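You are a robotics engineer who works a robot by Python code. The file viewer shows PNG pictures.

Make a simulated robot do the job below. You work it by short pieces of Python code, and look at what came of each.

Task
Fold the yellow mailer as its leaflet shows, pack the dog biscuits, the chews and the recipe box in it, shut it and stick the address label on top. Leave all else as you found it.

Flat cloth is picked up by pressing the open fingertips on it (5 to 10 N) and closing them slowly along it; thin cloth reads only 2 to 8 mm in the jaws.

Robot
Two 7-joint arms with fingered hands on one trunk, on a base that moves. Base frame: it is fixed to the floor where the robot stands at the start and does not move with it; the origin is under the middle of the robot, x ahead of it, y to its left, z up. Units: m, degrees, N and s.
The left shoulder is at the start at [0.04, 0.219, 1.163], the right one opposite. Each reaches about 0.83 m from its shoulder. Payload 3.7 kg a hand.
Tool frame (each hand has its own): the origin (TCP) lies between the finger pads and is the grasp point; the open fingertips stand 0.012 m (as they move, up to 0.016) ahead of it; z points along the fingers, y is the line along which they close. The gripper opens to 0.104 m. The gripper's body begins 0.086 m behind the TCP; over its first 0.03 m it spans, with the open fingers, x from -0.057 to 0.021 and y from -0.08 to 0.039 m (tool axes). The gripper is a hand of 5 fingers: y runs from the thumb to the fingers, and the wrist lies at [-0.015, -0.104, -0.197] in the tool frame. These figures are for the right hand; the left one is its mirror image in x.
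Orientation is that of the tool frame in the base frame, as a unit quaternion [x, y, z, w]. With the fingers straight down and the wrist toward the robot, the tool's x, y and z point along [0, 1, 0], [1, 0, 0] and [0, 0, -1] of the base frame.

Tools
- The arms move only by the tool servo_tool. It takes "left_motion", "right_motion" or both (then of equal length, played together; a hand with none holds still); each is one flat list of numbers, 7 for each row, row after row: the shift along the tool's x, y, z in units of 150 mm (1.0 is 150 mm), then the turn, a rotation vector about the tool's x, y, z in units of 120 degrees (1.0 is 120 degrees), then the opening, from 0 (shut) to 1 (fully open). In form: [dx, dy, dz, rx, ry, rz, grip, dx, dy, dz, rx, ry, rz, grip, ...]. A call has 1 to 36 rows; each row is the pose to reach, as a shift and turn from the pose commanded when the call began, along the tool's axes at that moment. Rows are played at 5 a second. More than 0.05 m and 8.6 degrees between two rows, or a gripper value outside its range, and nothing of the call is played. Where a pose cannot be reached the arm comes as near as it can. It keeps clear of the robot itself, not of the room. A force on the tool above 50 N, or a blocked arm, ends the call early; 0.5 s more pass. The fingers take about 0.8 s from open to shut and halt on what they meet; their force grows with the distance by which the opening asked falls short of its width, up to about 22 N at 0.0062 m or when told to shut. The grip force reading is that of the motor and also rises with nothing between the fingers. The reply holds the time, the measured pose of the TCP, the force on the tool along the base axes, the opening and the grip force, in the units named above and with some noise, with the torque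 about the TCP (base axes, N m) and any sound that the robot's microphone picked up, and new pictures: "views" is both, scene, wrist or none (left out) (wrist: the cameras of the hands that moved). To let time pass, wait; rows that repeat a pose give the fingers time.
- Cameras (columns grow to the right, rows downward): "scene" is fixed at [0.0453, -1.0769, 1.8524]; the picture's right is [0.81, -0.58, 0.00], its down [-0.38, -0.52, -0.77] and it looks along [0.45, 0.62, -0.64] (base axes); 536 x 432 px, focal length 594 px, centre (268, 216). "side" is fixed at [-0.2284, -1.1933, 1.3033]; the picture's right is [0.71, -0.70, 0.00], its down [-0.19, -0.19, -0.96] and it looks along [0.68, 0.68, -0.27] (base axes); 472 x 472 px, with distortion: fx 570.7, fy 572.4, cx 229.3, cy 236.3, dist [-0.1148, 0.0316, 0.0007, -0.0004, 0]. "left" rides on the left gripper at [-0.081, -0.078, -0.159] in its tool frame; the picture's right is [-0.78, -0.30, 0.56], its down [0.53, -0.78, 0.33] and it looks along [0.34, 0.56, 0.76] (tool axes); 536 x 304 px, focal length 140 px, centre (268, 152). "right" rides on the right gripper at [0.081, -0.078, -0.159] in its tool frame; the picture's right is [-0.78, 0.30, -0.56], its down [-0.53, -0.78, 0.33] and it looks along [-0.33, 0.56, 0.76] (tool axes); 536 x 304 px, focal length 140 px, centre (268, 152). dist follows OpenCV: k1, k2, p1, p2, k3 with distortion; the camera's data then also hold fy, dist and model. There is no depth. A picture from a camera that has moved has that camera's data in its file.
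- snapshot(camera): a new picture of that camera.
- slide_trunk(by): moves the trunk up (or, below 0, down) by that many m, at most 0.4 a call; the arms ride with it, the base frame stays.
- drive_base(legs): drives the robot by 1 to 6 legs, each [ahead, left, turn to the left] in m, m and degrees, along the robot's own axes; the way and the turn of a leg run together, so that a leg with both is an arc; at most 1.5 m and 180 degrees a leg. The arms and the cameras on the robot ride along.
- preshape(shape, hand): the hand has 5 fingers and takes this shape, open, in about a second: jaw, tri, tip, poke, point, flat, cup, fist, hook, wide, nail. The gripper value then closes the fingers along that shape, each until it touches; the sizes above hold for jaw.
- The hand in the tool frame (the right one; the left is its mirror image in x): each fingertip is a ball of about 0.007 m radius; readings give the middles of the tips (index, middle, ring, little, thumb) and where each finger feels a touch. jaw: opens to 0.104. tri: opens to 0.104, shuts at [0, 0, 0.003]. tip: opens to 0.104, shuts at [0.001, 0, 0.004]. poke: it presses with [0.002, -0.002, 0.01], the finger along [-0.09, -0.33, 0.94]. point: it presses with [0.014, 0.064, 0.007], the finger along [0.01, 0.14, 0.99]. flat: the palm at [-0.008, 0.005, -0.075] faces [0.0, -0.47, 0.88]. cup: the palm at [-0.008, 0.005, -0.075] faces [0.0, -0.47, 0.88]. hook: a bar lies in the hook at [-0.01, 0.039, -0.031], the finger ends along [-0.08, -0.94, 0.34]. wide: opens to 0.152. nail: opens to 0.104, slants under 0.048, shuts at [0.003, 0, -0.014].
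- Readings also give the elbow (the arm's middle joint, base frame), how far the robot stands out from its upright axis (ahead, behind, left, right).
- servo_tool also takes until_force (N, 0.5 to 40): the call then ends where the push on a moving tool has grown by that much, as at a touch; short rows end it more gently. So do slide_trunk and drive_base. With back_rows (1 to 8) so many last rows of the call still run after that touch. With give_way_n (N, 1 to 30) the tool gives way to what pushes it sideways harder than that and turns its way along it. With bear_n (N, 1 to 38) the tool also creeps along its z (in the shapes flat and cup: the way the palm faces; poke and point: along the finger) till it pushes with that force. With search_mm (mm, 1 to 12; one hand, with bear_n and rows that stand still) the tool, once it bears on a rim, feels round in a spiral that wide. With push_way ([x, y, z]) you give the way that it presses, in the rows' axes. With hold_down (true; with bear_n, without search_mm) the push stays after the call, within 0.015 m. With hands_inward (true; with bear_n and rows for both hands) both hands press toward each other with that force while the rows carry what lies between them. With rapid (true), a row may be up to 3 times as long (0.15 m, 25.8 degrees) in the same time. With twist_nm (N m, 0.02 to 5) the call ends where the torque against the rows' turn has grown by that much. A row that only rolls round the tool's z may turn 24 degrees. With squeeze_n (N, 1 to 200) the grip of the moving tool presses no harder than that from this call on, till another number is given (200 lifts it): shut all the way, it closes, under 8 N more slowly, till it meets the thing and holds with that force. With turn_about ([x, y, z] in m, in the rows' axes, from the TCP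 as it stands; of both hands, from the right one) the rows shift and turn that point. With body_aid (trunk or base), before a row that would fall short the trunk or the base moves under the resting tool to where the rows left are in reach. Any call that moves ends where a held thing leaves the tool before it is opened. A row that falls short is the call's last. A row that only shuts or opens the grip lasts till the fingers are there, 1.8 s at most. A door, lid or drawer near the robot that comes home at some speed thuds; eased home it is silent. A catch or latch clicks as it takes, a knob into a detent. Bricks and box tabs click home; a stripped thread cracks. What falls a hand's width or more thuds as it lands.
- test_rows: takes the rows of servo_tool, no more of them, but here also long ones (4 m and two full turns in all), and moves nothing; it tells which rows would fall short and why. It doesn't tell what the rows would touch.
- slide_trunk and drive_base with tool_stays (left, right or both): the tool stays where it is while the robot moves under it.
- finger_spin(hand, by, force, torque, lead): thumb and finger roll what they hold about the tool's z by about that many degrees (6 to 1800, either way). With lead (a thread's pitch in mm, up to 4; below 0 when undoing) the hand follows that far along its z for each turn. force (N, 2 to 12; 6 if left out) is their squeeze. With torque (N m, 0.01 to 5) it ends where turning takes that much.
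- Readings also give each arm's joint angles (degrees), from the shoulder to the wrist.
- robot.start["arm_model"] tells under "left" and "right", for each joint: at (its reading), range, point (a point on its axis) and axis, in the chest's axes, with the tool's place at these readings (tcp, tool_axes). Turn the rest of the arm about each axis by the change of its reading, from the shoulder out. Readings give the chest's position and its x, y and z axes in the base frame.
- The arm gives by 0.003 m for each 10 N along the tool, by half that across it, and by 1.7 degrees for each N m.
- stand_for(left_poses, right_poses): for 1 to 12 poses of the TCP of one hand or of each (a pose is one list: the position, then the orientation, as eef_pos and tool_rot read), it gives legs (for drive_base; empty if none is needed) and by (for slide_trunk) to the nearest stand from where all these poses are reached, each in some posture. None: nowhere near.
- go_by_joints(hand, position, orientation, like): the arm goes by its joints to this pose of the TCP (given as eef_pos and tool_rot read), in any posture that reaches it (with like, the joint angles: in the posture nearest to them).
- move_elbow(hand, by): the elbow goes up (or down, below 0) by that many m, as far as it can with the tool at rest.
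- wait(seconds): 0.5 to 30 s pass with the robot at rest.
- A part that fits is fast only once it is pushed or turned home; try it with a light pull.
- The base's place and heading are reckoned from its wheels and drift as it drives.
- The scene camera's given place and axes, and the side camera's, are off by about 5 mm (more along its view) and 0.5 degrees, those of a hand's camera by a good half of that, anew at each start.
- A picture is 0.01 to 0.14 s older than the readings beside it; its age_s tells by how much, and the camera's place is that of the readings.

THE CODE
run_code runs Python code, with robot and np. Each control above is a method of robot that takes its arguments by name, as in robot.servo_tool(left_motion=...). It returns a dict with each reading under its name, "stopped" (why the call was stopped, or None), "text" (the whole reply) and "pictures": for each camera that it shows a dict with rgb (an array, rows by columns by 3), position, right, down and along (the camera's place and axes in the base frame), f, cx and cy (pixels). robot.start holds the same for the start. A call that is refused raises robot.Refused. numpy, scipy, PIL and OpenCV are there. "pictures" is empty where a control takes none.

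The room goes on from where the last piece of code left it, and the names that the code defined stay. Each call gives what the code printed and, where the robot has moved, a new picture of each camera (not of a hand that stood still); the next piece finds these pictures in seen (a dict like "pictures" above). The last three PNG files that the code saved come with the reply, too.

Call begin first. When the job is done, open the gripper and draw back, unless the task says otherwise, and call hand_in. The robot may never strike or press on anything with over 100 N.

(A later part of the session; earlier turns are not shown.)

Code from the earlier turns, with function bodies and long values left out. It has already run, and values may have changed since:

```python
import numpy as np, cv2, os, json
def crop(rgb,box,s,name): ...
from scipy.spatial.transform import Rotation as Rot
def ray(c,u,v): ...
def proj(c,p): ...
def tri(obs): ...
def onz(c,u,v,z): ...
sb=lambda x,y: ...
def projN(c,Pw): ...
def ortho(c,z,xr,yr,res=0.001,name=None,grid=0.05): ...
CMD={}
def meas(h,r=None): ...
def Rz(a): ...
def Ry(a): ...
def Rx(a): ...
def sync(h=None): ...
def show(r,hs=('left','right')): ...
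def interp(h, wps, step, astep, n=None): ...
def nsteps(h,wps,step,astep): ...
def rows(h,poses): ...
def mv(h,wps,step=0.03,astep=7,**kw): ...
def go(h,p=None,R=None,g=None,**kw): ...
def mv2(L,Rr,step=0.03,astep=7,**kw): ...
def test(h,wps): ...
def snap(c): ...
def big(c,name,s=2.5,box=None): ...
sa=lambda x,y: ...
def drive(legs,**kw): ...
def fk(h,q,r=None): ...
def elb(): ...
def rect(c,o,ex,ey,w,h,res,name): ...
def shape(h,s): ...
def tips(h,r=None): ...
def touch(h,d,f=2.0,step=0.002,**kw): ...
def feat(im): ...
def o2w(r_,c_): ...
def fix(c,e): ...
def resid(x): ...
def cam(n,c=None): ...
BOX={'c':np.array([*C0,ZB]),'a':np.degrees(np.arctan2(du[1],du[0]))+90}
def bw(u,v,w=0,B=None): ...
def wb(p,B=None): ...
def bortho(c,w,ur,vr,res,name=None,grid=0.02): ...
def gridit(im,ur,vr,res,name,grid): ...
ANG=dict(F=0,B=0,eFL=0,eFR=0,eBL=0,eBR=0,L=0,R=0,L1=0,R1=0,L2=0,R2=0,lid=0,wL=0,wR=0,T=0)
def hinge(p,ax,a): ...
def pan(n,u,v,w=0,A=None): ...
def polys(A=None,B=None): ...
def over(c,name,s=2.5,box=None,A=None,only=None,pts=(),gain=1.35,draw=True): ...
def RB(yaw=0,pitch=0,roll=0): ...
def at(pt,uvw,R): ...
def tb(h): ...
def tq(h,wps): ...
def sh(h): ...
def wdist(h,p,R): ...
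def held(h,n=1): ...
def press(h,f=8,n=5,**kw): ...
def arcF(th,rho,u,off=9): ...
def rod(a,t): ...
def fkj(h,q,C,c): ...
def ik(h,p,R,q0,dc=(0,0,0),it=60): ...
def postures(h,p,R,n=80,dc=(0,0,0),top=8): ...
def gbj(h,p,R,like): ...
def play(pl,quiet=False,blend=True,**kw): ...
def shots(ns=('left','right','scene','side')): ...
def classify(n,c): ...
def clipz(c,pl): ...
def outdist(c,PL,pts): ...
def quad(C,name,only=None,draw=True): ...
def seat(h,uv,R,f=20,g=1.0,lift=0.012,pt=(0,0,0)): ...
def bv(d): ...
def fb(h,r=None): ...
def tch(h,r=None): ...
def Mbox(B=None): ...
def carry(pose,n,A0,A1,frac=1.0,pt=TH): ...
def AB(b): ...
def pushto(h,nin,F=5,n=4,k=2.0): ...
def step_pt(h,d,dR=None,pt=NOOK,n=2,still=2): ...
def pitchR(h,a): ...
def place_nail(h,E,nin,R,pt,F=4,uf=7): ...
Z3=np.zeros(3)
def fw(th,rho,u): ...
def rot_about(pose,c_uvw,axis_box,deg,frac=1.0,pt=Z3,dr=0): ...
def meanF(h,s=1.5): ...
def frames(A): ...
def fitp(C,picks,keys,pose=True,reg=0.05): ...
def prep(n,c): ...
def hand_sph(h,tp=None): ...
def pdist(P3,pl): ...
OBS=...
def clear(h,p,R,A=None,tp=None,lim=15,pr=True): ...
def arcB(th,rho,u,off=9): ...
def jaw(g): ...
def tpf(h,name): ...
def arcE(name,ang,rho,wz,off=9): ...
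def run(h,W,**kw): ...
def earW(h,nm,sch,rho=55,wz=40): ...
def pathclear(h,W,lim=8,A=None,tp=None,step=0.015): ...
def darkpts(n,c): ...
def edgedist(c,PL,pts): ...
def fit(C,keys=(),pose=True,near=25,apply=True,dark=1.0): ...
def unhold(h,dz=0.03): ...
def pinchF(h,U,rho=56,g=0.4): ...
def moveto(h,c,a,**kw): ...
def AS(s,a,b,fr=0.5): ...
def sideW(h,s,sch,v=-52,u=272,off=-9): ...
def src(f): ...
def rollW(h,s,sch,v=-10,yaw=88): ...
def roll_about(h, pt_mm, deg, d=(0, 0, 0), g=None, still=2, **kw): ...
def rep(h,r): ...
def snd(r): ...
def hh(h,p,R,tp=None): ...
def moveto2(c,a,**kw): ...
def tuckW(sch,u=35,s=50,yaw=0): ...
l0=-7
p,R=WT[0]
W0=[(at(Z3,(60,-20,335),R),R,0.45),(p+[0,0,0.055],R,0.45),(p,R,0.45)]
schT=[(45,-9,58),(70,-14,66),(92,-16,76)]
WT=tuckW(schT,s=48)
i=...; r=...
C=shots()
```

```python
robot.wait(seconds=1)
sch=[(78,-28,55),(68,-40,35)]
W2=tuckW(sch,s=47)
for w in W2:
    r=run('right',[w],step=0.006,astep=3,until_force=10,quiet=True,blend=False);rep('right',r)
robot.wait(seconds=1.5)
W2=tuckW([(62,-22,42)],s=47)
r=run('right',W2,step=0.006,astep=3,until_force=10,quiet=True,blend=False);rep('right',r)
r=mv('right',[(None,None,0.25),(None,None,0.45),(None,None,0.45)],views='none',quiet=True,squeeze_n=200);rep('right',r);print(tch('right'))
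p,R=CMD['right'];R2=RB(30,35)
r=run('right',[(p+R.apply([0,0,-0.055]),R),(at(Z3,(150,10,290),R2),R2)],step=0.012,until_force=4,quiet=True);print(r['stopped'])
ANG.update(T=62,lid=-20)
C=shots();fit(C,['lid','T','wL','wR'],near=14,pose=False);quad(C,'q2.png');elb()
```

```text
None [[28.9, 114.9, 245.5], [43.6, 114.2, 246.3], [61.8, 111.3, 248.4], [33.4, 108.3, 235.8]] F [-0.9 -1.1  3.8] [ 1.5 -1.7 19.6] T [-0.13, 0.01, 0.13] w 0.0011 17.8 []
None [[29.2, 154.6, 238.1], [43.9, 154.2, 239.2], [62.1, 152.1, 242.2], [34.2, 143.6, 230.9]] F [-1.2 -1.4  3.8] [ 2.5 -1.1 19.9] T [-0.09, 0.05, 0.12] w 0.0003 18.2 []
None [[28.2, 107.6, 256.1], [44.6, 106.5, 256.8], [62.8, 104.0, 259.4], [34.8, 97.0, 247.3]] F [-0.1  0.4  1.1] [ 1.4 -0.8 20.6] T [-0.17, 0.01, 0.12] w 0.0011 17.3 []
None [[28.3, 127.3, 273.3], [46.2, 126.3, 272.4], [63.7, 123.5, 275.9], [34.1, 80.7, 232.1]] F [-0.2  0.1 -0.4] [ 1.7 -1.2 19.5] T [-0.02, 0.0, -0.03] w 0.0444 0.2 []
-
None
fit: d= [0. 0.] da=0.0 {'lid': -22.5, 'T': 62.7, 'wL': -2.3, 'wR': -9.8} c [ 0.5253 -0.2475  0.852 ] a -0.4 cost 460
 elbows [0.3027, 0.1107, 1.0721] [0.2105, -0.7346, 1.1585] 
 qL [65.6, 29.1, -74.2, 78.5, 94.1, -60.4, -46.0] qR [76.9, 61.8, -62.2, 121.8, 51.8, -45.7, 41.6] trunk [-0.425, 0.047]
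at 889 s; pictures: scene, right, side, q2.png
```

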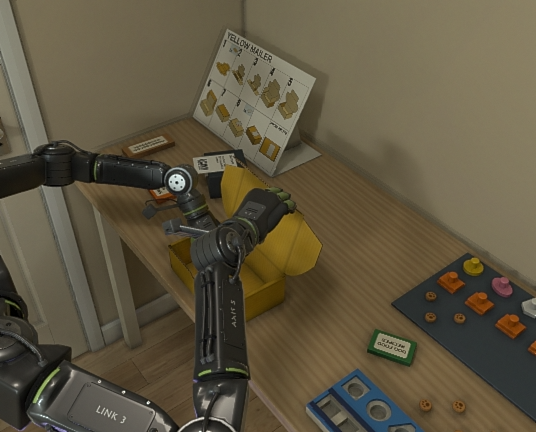

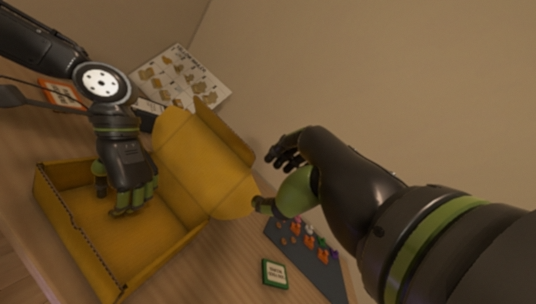

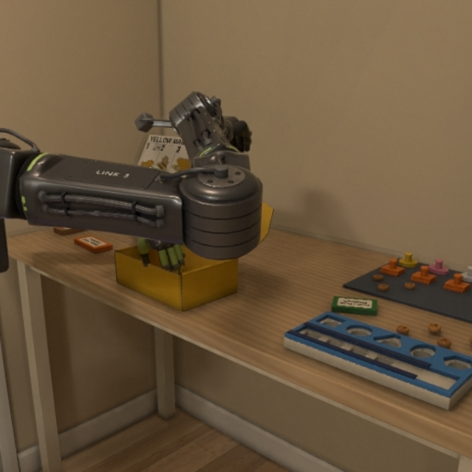

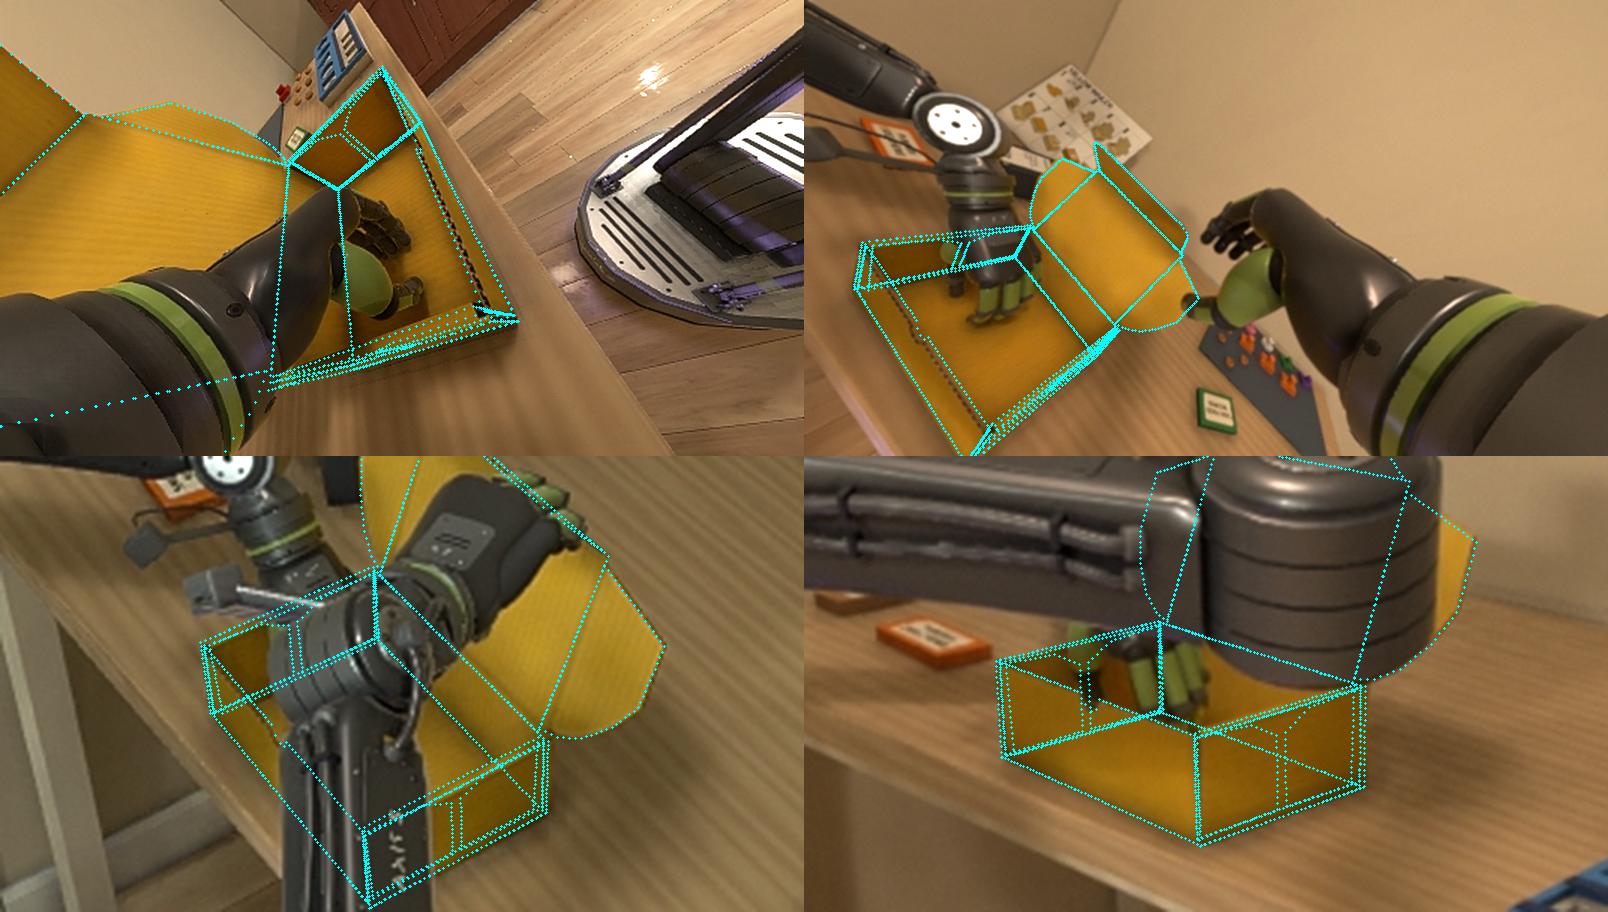

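```python
def wingW(h,s,sch,sl=88,d=50):
    sg=1 if s=='R' else -1;n='w'+s;out=[]
    for th,lam,ps in sch:
        A=dict(ANG,lid=lam,**{n:th});P=pan(n,sg*(107.5+d),154+sl,0,A)
        A2=dict(ANG,lid=lam,**{n:ps});o=pan(n,sg*107.5,240,0,A2)
        z=-(pan(n,sg*108.5,240,0,A2)-o)*1000;y=-(pan(n,sg*107.5,240,1,A2)-o)*1000
        z=bv(z);y=bv(y);R=Rot.from_matrix(np.stack([np.cross(y,z),y,z],1))
        out.append((at((0,0,0.003),P*1000,R),R))
    return out
l0=ANG['lid'];w0=ANG['wR']
schW=[(w0,l0,15),(10,l0+3,35),(35,l0+3,55),(60,l0+2,70),(80,l0,80),(93,l0,86)]
WW=wingW('right','R',schW)
p,R=WW[0];W0=[(p+R.apply([0,0,-0.07])+[0,0,0.03],R,0.45),(p+R.apply([0,0,-0.05]),R,0.45),(p,R,0.45)]
print(tq('right',W0+WW));pathclear('right',W0,tp=tpf('right',0.45))
for w,sc in zip(WW,schW): print(np.round(wb(w[0])*1000),hh('right',*w,tpf('right',0)),clear('right',*w,A=dict(ANG,wR=sc[0],lid=sc[1]),tp=tpf('right',0),pr=False),round(wdist('right',*w),2))
```

```text
every row is in reach
path {}
Traceback (most recent call last):
  File "code122", line 15, in <module>
    for w,sc in zip(WW,schW): print(np.round(wb(w[0])*1000),hh('right',*w,tpf('right',0)),clear('right',*w,A=dict(ANG,wR=sc[0],lid=sc[1]),tp=tpf('right',0),pr=False),round(wdist('right',*w),2))
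                                                                                                                                                                            ~~~~~^^^^^^^^^^^^
  File "code17", line 7, in wdist
    def wdist(h,p,R): return np.linalg.norm(p+R.apply(WR[h])-sh(h))
                                                      ~~^^^
TypeError: list indices must be integers or slices, not str
at 889 s; pictures: scene, side
```

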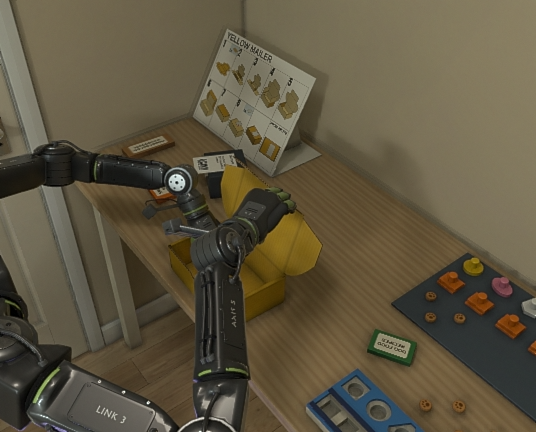

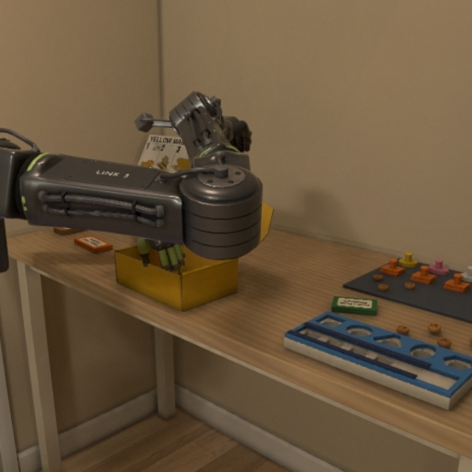

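```python
WR={'right':np.array([-0.015,-0.104,-0.197]),'left':np.array([0.015,-0.104,-0.197])}
for w,sc in zip(WW,schW): print(np.round(wb(w[0])*1000),hh('right',*w,tpf('right',0)),clear('right',*w,A=dict(ANG,wR=sc[0],lid=sc[1]),tp=tpf('right',0),pr=False),round(wdist('right',*w),2))
```

```text
[160. 118. 155.] ('t2', 'f3', 175) {'wR': ('f1', -3)} 0.49
[159.  97. 163.] ('t2', 'f3', 173) {'wR': ('f1', -3)} 0.41
[150.  77. 170.] ('t2', 'f3', 165) {'wR': ('f1', -2)} 0.37
[134.  65. 176.] ('t3', 'f3', 150) {'wR': ('t0', 0)} 0.37
[117.  62. 178.] ('wrist', 'cam', 116) {'wR': ('t0', 0)} 0.4
[105.  62. 179.] ('wrist', 'cam', 84) {'wR': ('t0', 0)} 0.42
at 889 s; pictures: none, as the robot has not moved
```

```python
r=run('right',W0[:2],step=0.025,quiet=True,until_force=4);print(r['stopped']);elb()
r=run('right',W0[2:],step=0.01,quiet=True,until_force=3);print(r['stopped'],tb('right'),tch('right'))
C=shots();quad(C,'q2.png',only=['lid','T','wL','wR'])
```

```text
None
 elbows [0.302, 0.109, 1.0775] [0.2035, -0.7108, 1.0721] 
 qL [65.3, 29.1, -74.3, 78.3, 94.0, -60.2, -46.3] qR [49.3, 53.8, -53.3, 83.6, 111.3, -23.8, 57.3] trunk [-0.425, 0.047]
None [[165.5 149.6 149.6]
 [165.2 141.7 133.5]
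 [169.5 134.3 117.6]
 [182.  128.7 105.8]
 [150.1  91.7 166.9]] -
at 899 s; pictures: scene, right, side, q2.png
```

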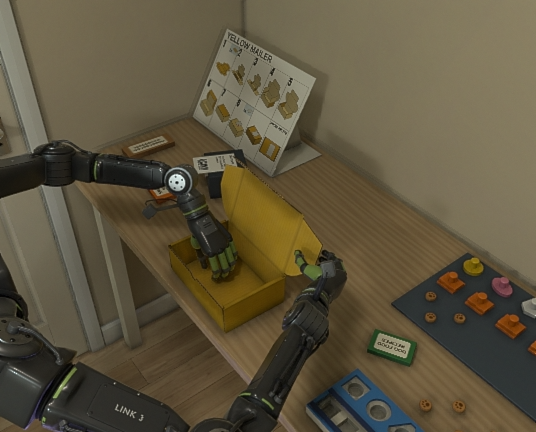

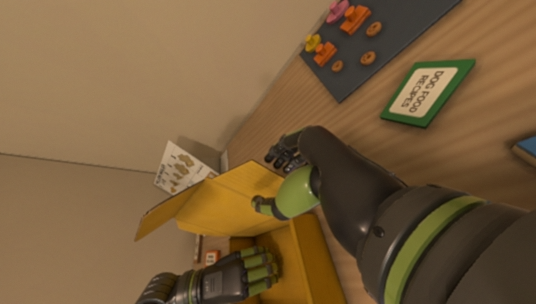

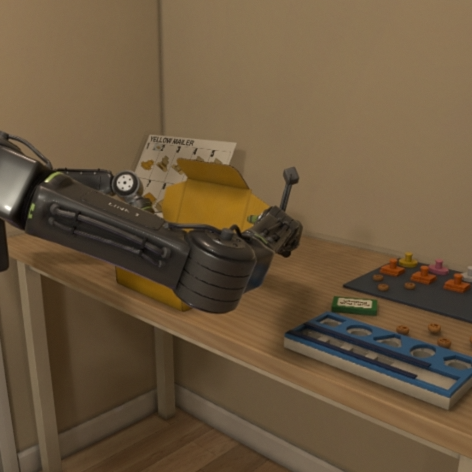

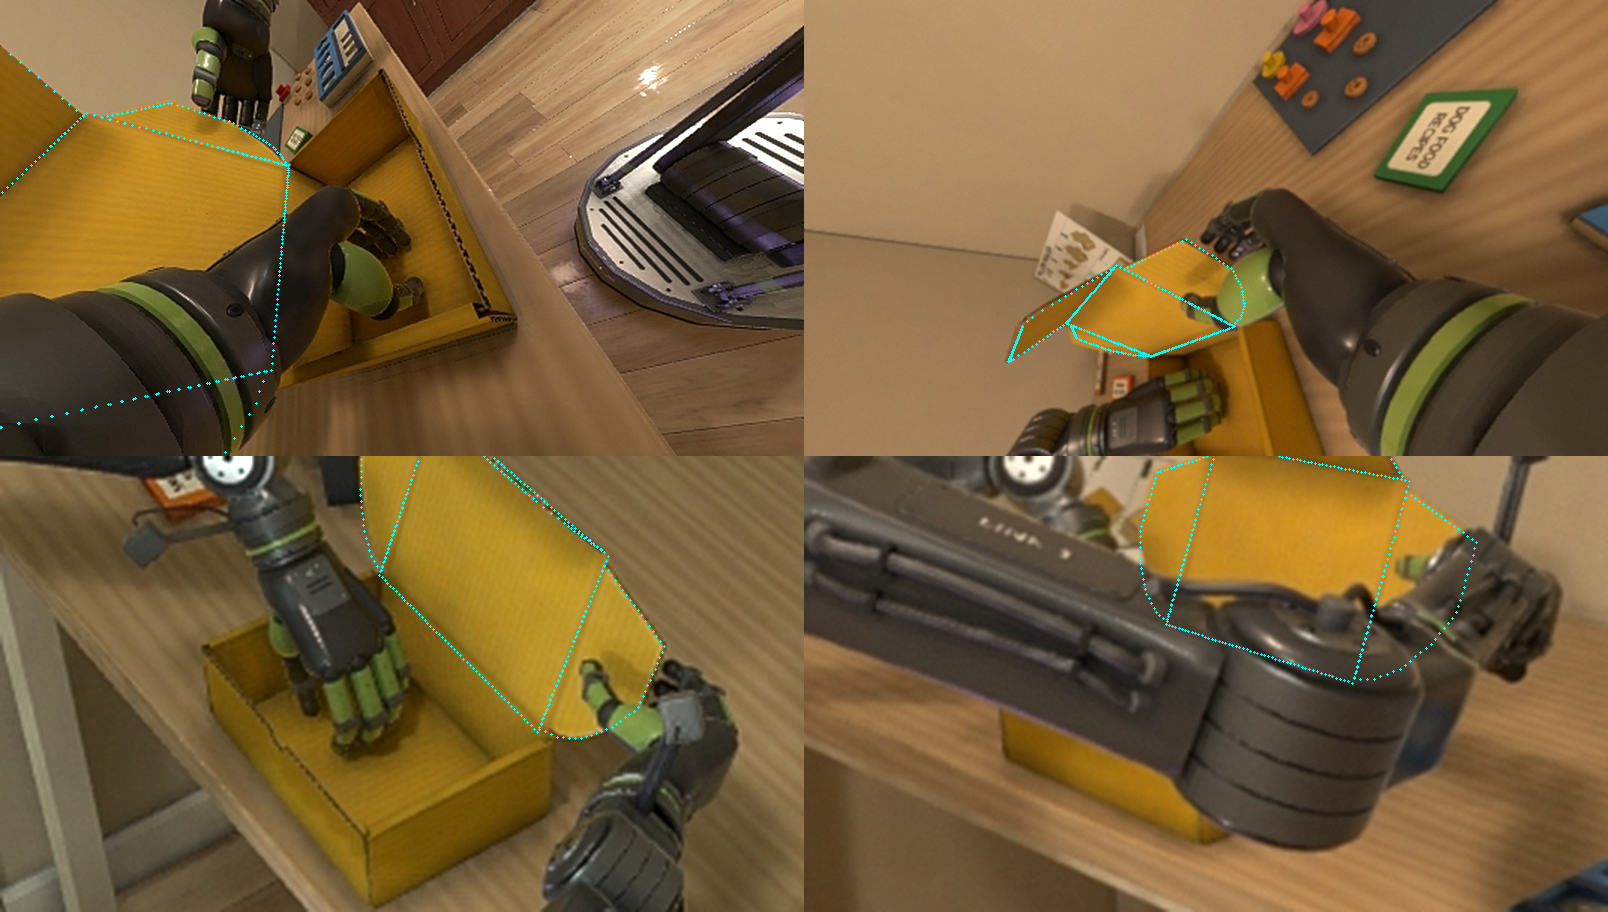

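```python
Cg1=C['right']
r=mv('right',[(None,None,0.2),(None,None,0.0),(None,None,0.0)],views='none',quiet=True,squeeze_n=14,blend=False);rep('right',r)
for i in (1,2,3,4,5):
    r=run('right',[WW[i]],step=0.005,astep=3,until_force=10,quiet=True,blend=False);rep('right',r)
    if r['stopped']:break
ANG.update(wR=schW[i][0],lid=schW[i][1])
C=shots();fit(C,['lid','wR'],near=10,pose=False);quad(C,'q2.png',only=['lid','T','wL','wR']);elb()
```

```text
None [[157.5, 126.3, 158.8], [157.9, 122.3, 144.1], [161.3, 114.8, 127.6], [155.1, 112.4, 158.1]] F [-0.   0.4  0.8] [ 1.4 -1.8 20.6] T [-0.01, -0.05, 0.03] w 0.0028 13.8 []
None [[157.7, 103.4, 166.3], [157.7, 99.5, 149.7], [161.4, 92.4, 134.4], [151.1, 91.3, 163.8]] F [-2.6  1.4 -1.8] [ 1.6 -1.7 21.2] T [-0.03, -0.07, 0.07] w 0.0019 13.5 []
None [[151.2, 84.3, 174.7], [152.1, 79.1, 156.5], [154.4, 71.2, 141.2], [141.6, 73.7, 169.5]] F [-0.3  2.  -4.9] [ 1.8 -1.3 21.2] T [-0.02, -0.08, 0.04] w 0.0007 13.9 []
None [[135.8, 71.1, 178.8], [138.3, 65.8, 163.2], [138.8, 56.2, 148.7], [125.7, 63.5, 175.3]] F [ 0.2  1.7 -5.1] [ 2.8 -2.3 20.3] T [-0.09, -0.1, 0.01] w 0.0 14.2 []
None [[118.6, 69.0, 182.2], [121.2, 62.7, 166.9], [121.7, 52.6, 153.8], [107.1, 63.8, 178.1]] F [ 2.   2.1 -5.6] [ 1.2 -2.4 20.5] T [-0.08, -0.06, 0.0] w 0.0 14.1 []
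None [[107.4, 66.7, 184.0], [109.0, 60.6, 169.7], [109.7, 50.7, 155.8], [96.0, 62.5, 180.0]] F [ 3.2  1.9 -5.6] [ 0.4 -1.1 20.3] T [-0.08, -0.07, -0.02] w 0.0 13.8 []
fit: d= [0. 0.] da=0.0 {'lid': -21.0, 'wR': 98.9} c [ 0.5253 -0.2475  0.852 ] a -0.4 cost 1035
 elbows [0.3022, 0.1115, 1.0724] [0.2729, -0.4963, 0.9692] 
 qL [65.6, 29.3, -74.1, 78.8, 94.2, -60.3, -46.0] qR [44.2, 8.5, -53.3, 102.2, -33.7, -109.1, 142.9] trunk [-0.425, 0.047]
at 910 s; pictures: scene, right, side, q2.png
```

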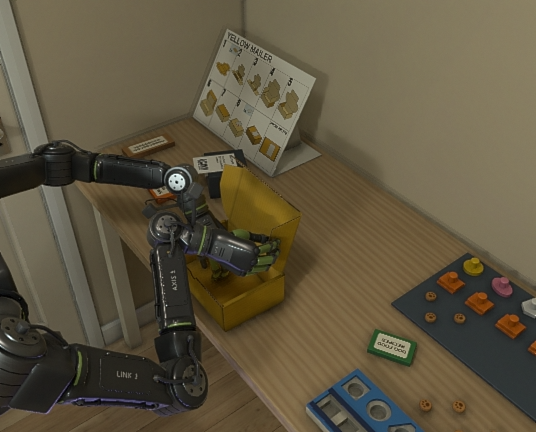

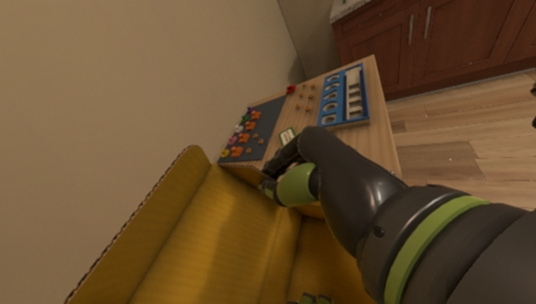

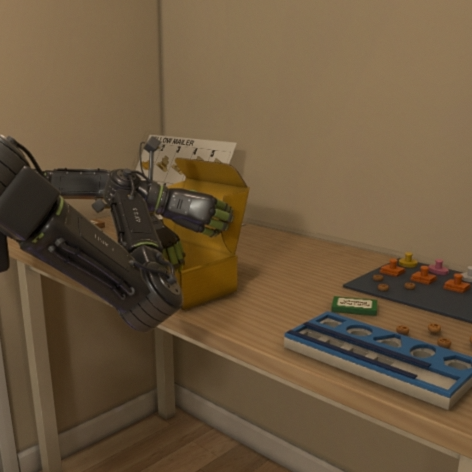

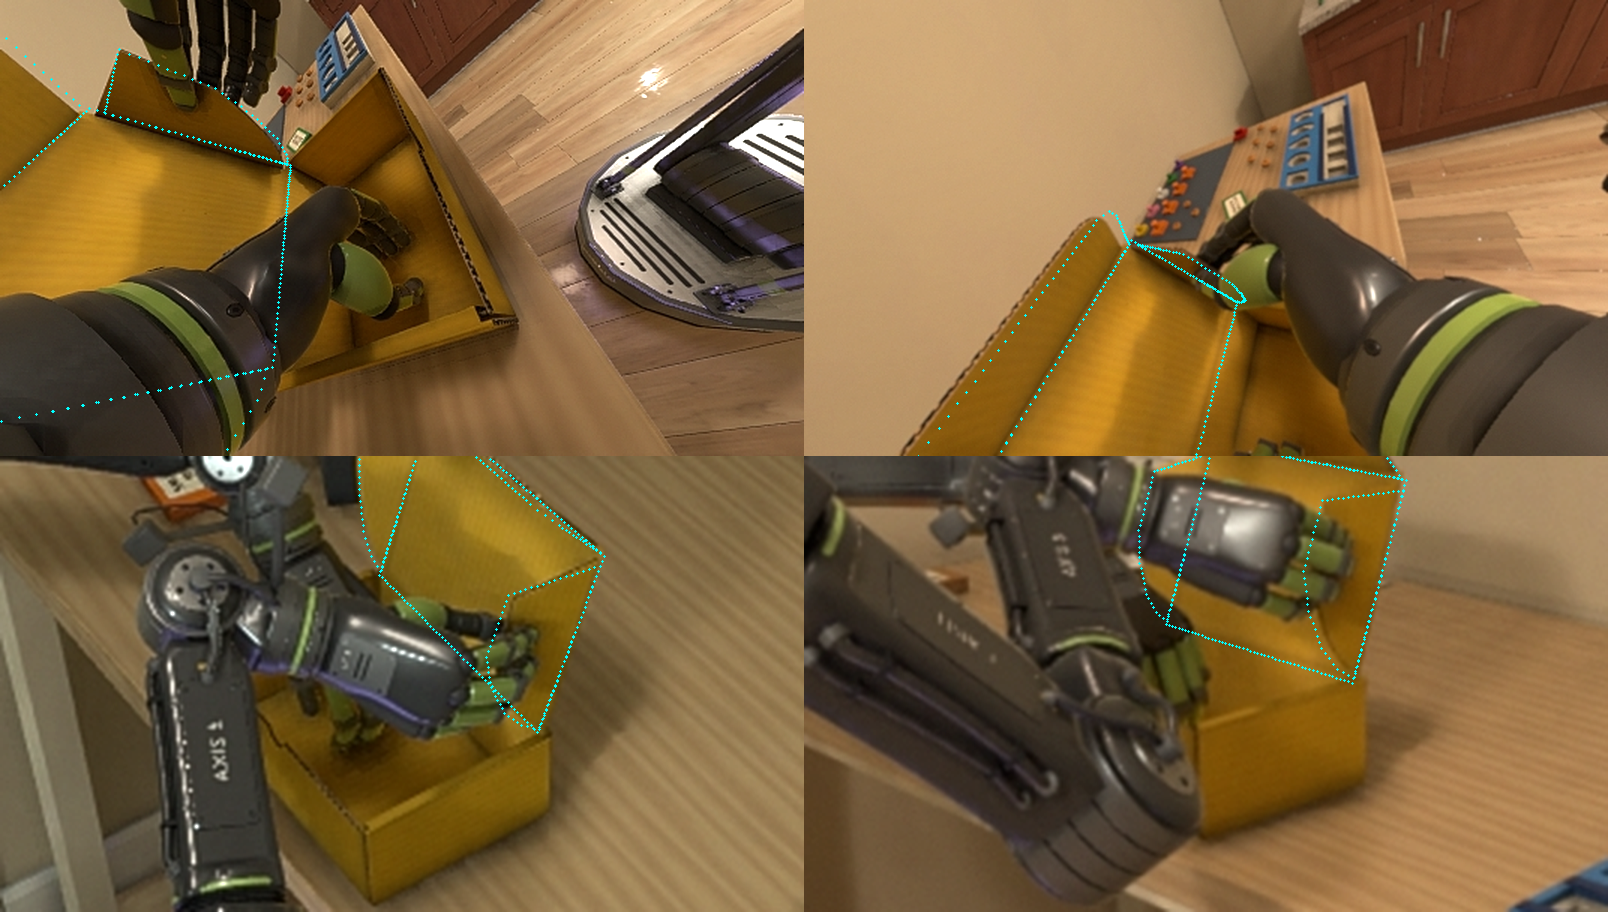

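```python
W2=wingW('right','R',[(80,l0,76),(66,l0,62)],sl=85)
r=run('right',W2,step=0.005,astep=3,until_force=10,quiet=True,blend=False);rep('right',r)
r=mv('right',[(None,None,0.25),(None,None,0.45),(None,None,0.45)],views='none',quiet=True,squeeze_n=200);rep('right',r);print(tch('right'))
sync('right');p,R=CMD['right'];R2=RB(70,15)
W0=[(p+R.apply([0,0,-0.045]),R),(at(Z3,(165,-45,185),R2),R2,0.38)]
ANG.update(wR=66);pathclear('right',W0,tp=tpf('right',0.45))
r=run('right',W0,step=0.012,until_force=4,quiet=True);print(r['stopped']);elb()
unhold('left',0.02)
R=CMD['left'][1]
W0=[(at(Z3,(-50,-15,125),R),R,0.38),(at(Z3,(-170,-45,170),RB(-70,15)),RB(-70,15),0.45)]
pathclear('left',W0,tp=tpf('left',0.4))
r=run('left',W0,step=0.015,until_force=4,quiet=True);print(r['stopped'],snd(r))
C=shots();fit(C,['lid','wR','wL','T'],near=10);quad(C,'q2.png');elb()
```

```text
None [[128.5, 71.5, 177.3], [129.3, 65.3, 162.7], [132.4, 54.6, 147.9], [118.3, 62.6, 174.9]] F [ 0.7  2.2 -5. ] [ 0.8 -1.  19.1] T [-0.03, 0.02, 0.0] w 0.0 14.0 []
None [[152.0, 83.4, 172.5], [152.4, 77.4, 156.4], [153.7, 67.3, 142.2], [99.1, 54.0, 178.9]] F [ 0.1 -0.8 -0.4] [ 2.1 -0.6 19. ] T [0.02, 0.01, 0.01] w 0.0456 0.1 []
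-
path {}
None
 elbows [0.3018, 0.1105, 1.0721] [0.2077, -0.7364, 1.1634] 
 qL [65.6, 29.1, -74.3, 78.4, 94.0, -60.4, -46.0] qR [79.1, 62.3, -73.7, 104.3, 114.7, -52.5, -36.0] trunk [-0.425, 0.047]
path {}
None []
fit: d= [-0.2 -2.6] da=-0.2 {'lid': -21.8, 'wR': 57.8, 'wL': -1.6, 'T': 63.6} c [ 0.525  -0.2501  0.852 ] a -0.5 cost 298
 elbows [0.2049, 0.2326, 1.1258] [0.2044, -0.7387, 1.1633] 
 qL [65.9, 59.0, -58.4, 102.7, 108.9, -58.8, -36.4] qR [79.1, 62.5, -73.7, 104.7, 114.6, -52.2, -35.8] trunk [-0.425, 0.046]
at 932 s; pictures: scene, right, left, side, q2.png
```

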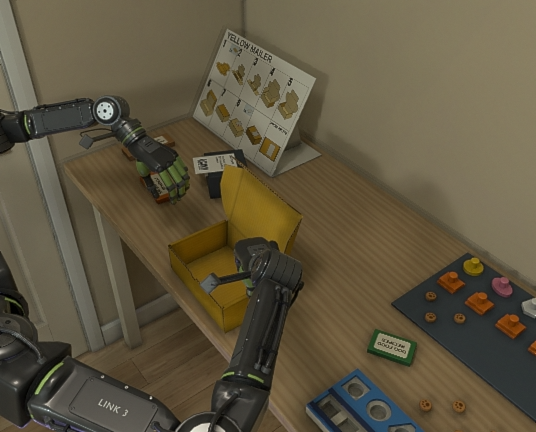

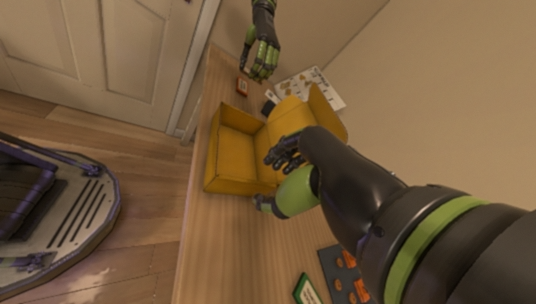

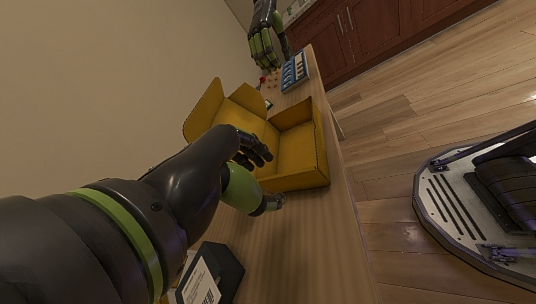

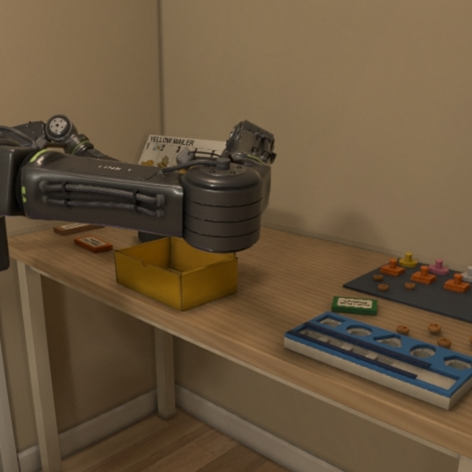

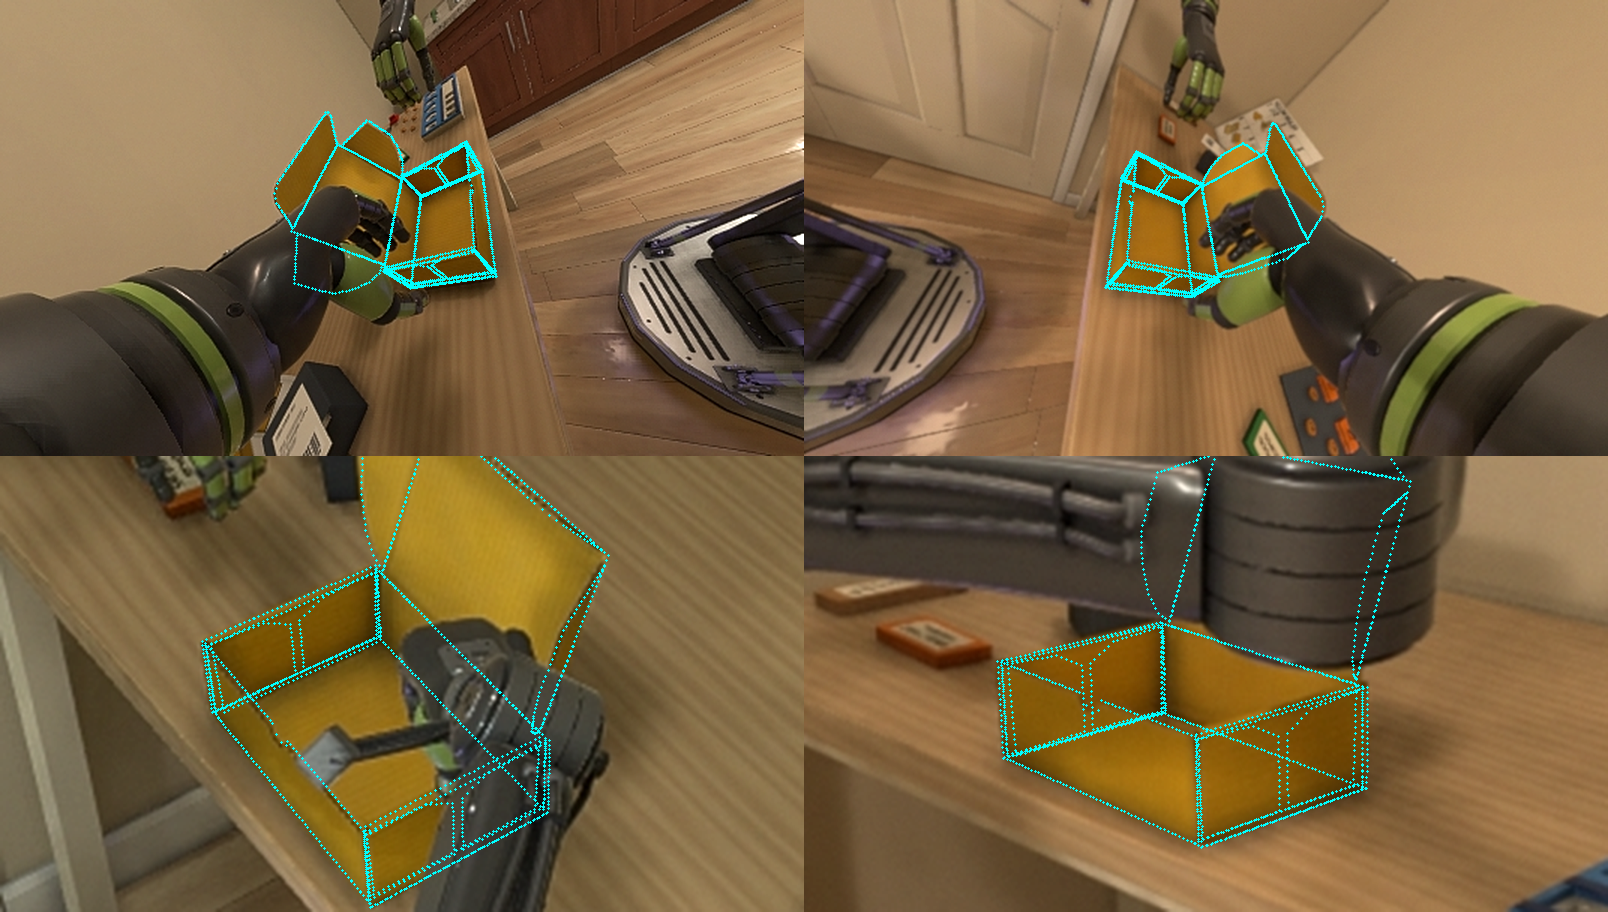

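```python
R=RB(75,0)
W0=[(at(Z3,(52,-18,135),R),R,0.38),(at(Z3,(52,-18,60),R),R,0.38)]
pathclear('right',W0,tp=tpf('right',0.38))
r=run('right',W0,step=0.02,quiet=True,until_force=5);print(r['stopped'])
seat('right',(52,-18),R,f=20,g=0.38,lift=0)
l0=ANG['lid'];w0=ANG['wL']
schW=[(w0,l0,15),(12,l0+3,35),(35,l0+3,55),(60,l0+2,68),(80,l0,76),(92,l0,80)]
WW=[wingW('left','L',[s_],sl=sl)[0] for s_,sl in zip(schW,(88,86,85,84,84,84))]
p,R=WW[0];W0=[(p+R.apply([0,0,-0.07])+[0,0,0.03],R,0.45),(p+R.apply([0,0,-0.05]),R,0.45),(p,R,0.45)]
print(OBS)
print(tq('left',W0+WW));pathclear('left',W0,tp=tpf('left',0.45),lim=25)
for w,sc in zip(WW,schW): print(np.round(wb(w[0])*1000),hh('left',*w,tpf('left',0)),clear('left',*w,A=dict(ANG,wL=sc[0],lid=sc[1]),tp=tpf('left',0),pr=False),round(wdist('left',*w),2))
print(WW[0][1].as_matrix().round(2))
```

```text
path {}
None
t=943.7 stop=None
 r p=[ 0.5062 -0.301   0.866 ] dp=[0. 0. 0.] dA=0.0 F=[-2.3, -3.6, 19.3] T=[-0.12, 0.16, 0.05] w=0.0400 gf=0.1
  | right_touch: [[0.01, 0.0267, 0.0122], -, -, -, [0.0042, -0.0327, 0.0115]]
  | right joints allow a turn about the tool's z of: [200.0, -130.0]
[[ 24.2 -17.5  10.4]
 [ 28.   -0.5  11. ]
 [ 30.7  16.4  14.3]
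 [ 33.6  31.3  26.6]
 [ 79.5 -25.3  10.8]]
{'recipe': ((0.68, 0.78), (-0.66, -0.55), 0.872), 'puzzle': ((0.47, 0.63), (-1.0, -0.595), 0.89), 'mat': ((0.8, 1.1), (-1.0, -0.51), 0.9), 'disp': ((0.65, 0.81), (-0.005, 0.16), 0.935), 'chews': ((0.55, 0.62), (0.11, 0.25), 0.872), 'table': ((0.42, 1.1), (-1.2, 0.45), 0.85)}
every row is in reach
path {'disp': ('f3', 12), 'wL': ('t1', 19)}
[-160.  110.  158.] ('t2', 'f3', 181) {'wL': ('f1', -1)} 0.48
[-159.   93.  162.] ('t2', 'f3', 178) {'wL': ('f1', -3)} 0.41
[-150.   75.  167.] ('t2', 'f3', 170) {'wL': ('f1', -2)} 0.37
[-134.   62.  172.] ('th', 'f0', 151) {'wL': ('t0', 0)} 0.37
[-117.   60.  174.] ('wrist', 'cam', 112) {'wL': ('t0', 0)} 0.39
[-106.   59.  175.] ('wrist', 'cam', 88) {'wL': ('t0', 0)} 0.4
[[-0.37  0.9   0.23]
 [ 0.    0.25 -0.97]
 [-0.93 -0.36 -0.1 ]]
at 944 s; pictures: scene, right, side
```

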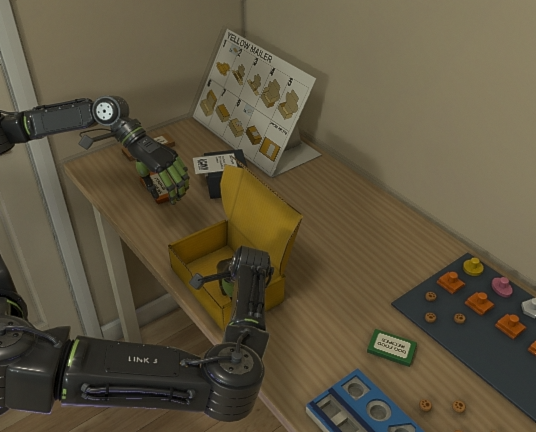

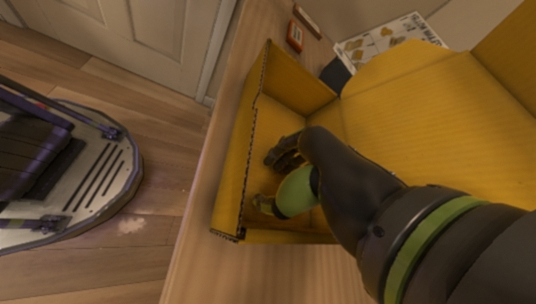

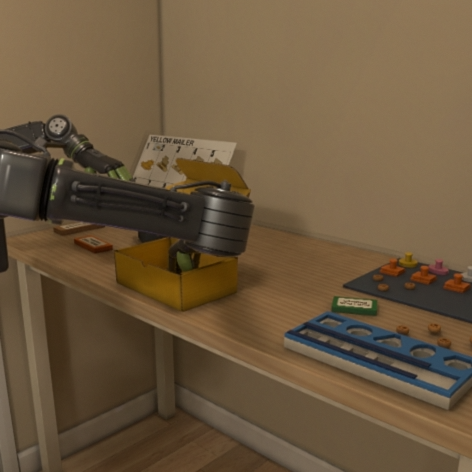

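```python
OBS['label']=((0.635,0.70),(0.05,0.15),0.935)
schW[0]=(w0,l0,25)
WW=[wingW('left','L',[s_],sl=sl)[0] for s_,sl in zip(schW,(90,88,86,85,85,85))]
p,R=WW[0];W0=[(p+R.apply([0,0,-0.055])+[0,0,0.04],R,0.45),(p+R.apply([0,0,-0.04])+[0,0,0.01],R,0.45),(p,R,0.45)]
pathclear('left',W0,tp=tpf('left',0.45),lim=40)
r=run('left',W0[:2],step=0.025,quiet=True,until_force=4);print(r['stopped']);elb()
r=run('left',W0[2:],step=0.01,quiet=True,until_force=3);print(r['stopped'],tb('left'),tch('left'))
C=shots();quad(C,'q2.png',only=['lid','T','wL','wR']);Cl1=C['left']
```

```text
path {'wL': ('t0', 15), 'disp': ('f3', 20), 'lid': ('t4', 39)}
None
 elbows [0.2065, 0.2336, 1.1211] [0.3065, -0.6255, 1.1096] 
 qL [66.2, 59.3, -77.5, 96.0, 54.9, -13.4, 124.1] qR [73.0, 34.1, -88.3, 86.7, 93.4, -47.2, -29.0] trunk [-0.425, 0.046]
None [[-169.3  140.4  156.5]
 [-169.1  133.5  140.8]
 [-173.   127.2  126.1]
 [-185.   118.4  114. ]
 [-143.6   86.4  172.8]] -
at 954 s; pictures: scene, left, side, q2.png
```

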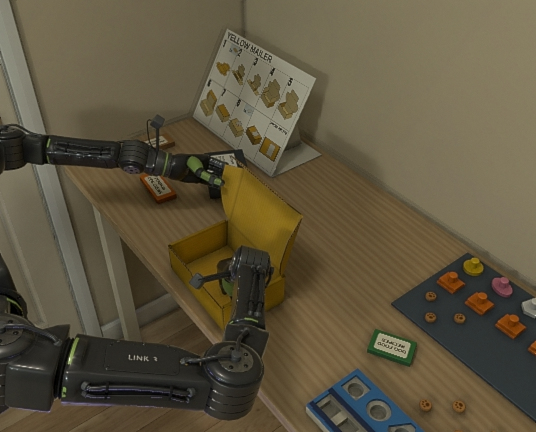

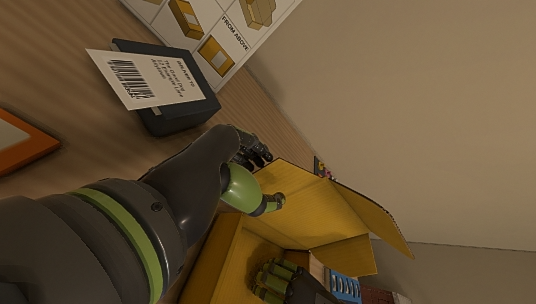

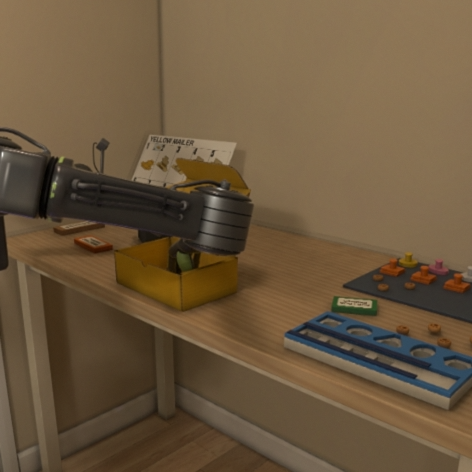

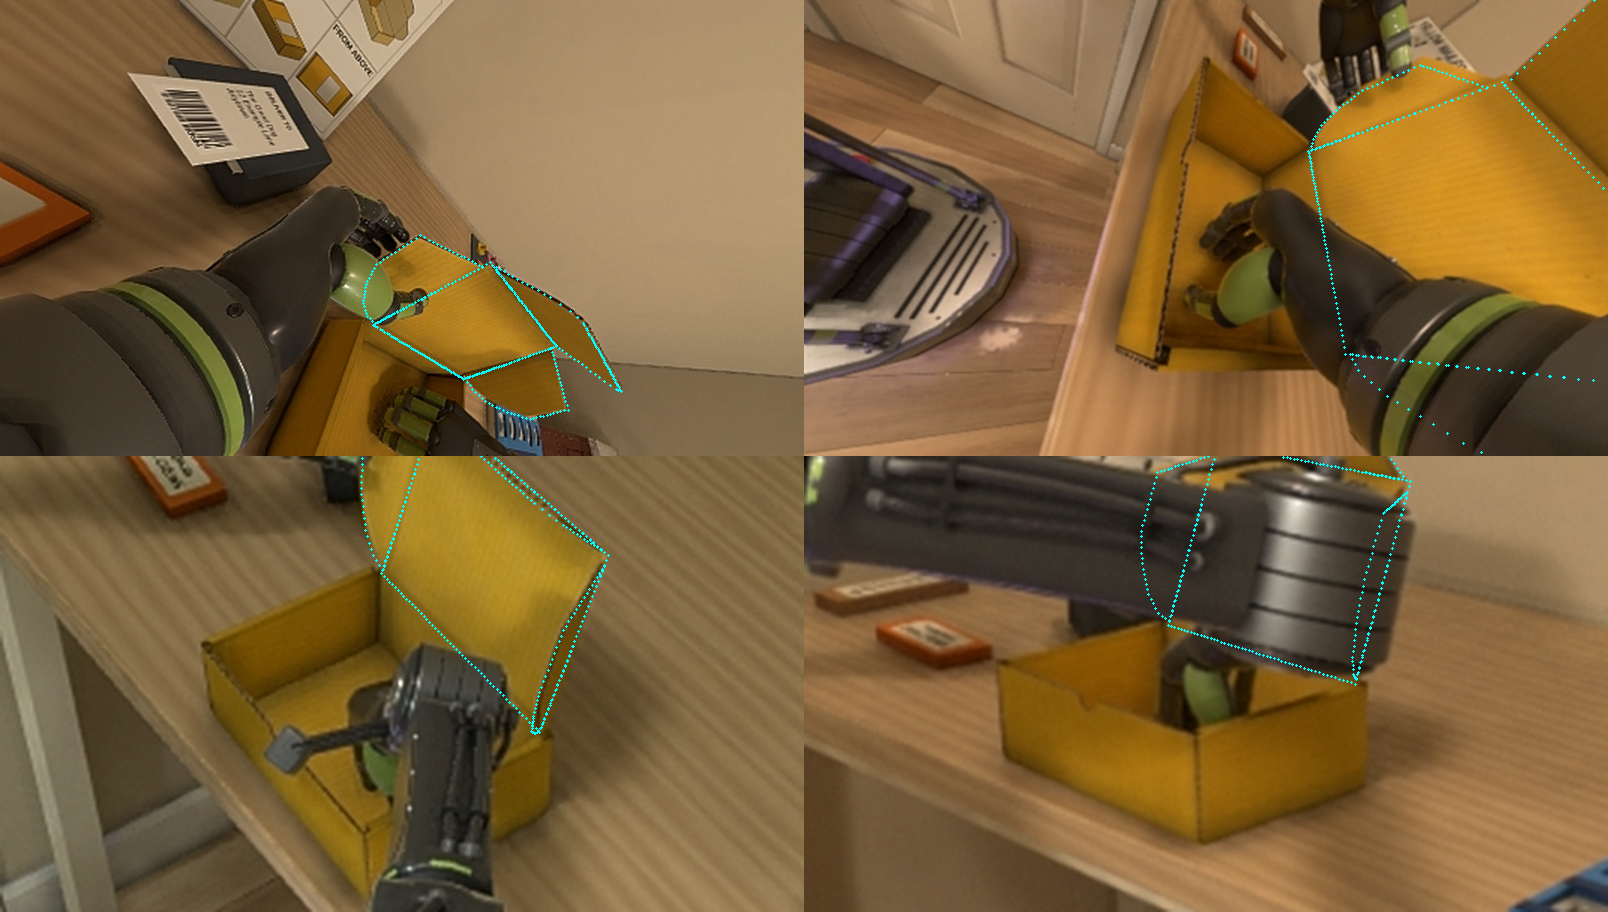

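```python
print(tq('left',WW))
r=mv('left',[(None,None,0.2),(None,None,0.0),(None,None,0.0)],views='none',quiet=True,squeeze_n=14,blend=False);rep('left',r)
for i in (1,2,3,4,5):
    r=run('left',[WW[i]],step=0.005,astep=3,until_force=10,quiet=True,blend=False);rep('left',r)
    if r['stopped']:break
ANG.update(wL=schW[i][0],lid=schW[i][1])
C=shots();quad(C,'q2.png',only=['lid','T','wL','wR']);elb()
```

```text
every row is in reach
None [[-158.3, 117.3, 166.8], [-159.1, 114.0, 149.4], [-161.2, 106.6, 134.7], [-154.7, 104.0, 164.7]] F [1.2 0.5 1.4] [-0.3 -1.4 19.8] T [0.07, -0.07, -0.12] w 0.0021 13.5 []
None [[-158.6, 101.7, 170.0], [-158.8, 97.8, 153.7], [-160.3, 92.4, 138.5], [-151.9, 87.8, 168.2]] F [0.6 2.2 3.4] [-1.2 -0.8 20.6] T [0.07, -0.13, -0.06] w 0.0015 14.1 []
None [[-154.0, 81.0, 173.4], [-154.9, 77.6, 157.4], [-158.9, 71.3, 140.7], [-144.4, 71.6, 170.5]] F [-1.2  2.3  4.2] [-1.8 -1.2 20.4] T [0.01, -0.16, -0.1] w 0.0023 13.5 []
None [[-139.4, 66.4, 177.0], [-140.4, 62.1, 161.0], [-142.3, 55.0, 145.5], [-128.2, 59.2, 173.4]] F [-1.9  0.8  1.9] [-0.8 -0.5 20.8] T [0.02, -0.13, -0.04] w 0.0006 14.0 []
None [[-121.7, 64.8, 177.0], [-123.7, 60.3, 163.3], [-124.5, 50.2, 147.9], [-110.3, 59.5, 173.9]] F [-2.3  1.   2.6] [-0.9 -1.1 20.1] T [0.07, -0.07, 0.01] w 0.0005 14.0 []
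None [[-113.5, 65.8, 178.2], [-115.2, 59.3, 162.6], [-114.3, 48.5, 147.2], [-100.7, 59.5, 173.8]] F [-3.5 -0.6  1.8] [-0.5 -1.9 20.1] T [0.04, -0.04, 0.11] w 0.0003 13.7 []
 elbows [0.2657, 0.0308, 0.9652] [0.3065, -0.6255, 1.1096] 
 qL [43.2, 13.3, -53.9, 106.6, -28.1, -103.2, 145.2] qR [73.1, 34.1, -88.3, 86.7, 93.4, -47.3, -28.9] trunk [-0.425, 0.046]
at 964 s; pictures: scene, left, side, q2.png
```

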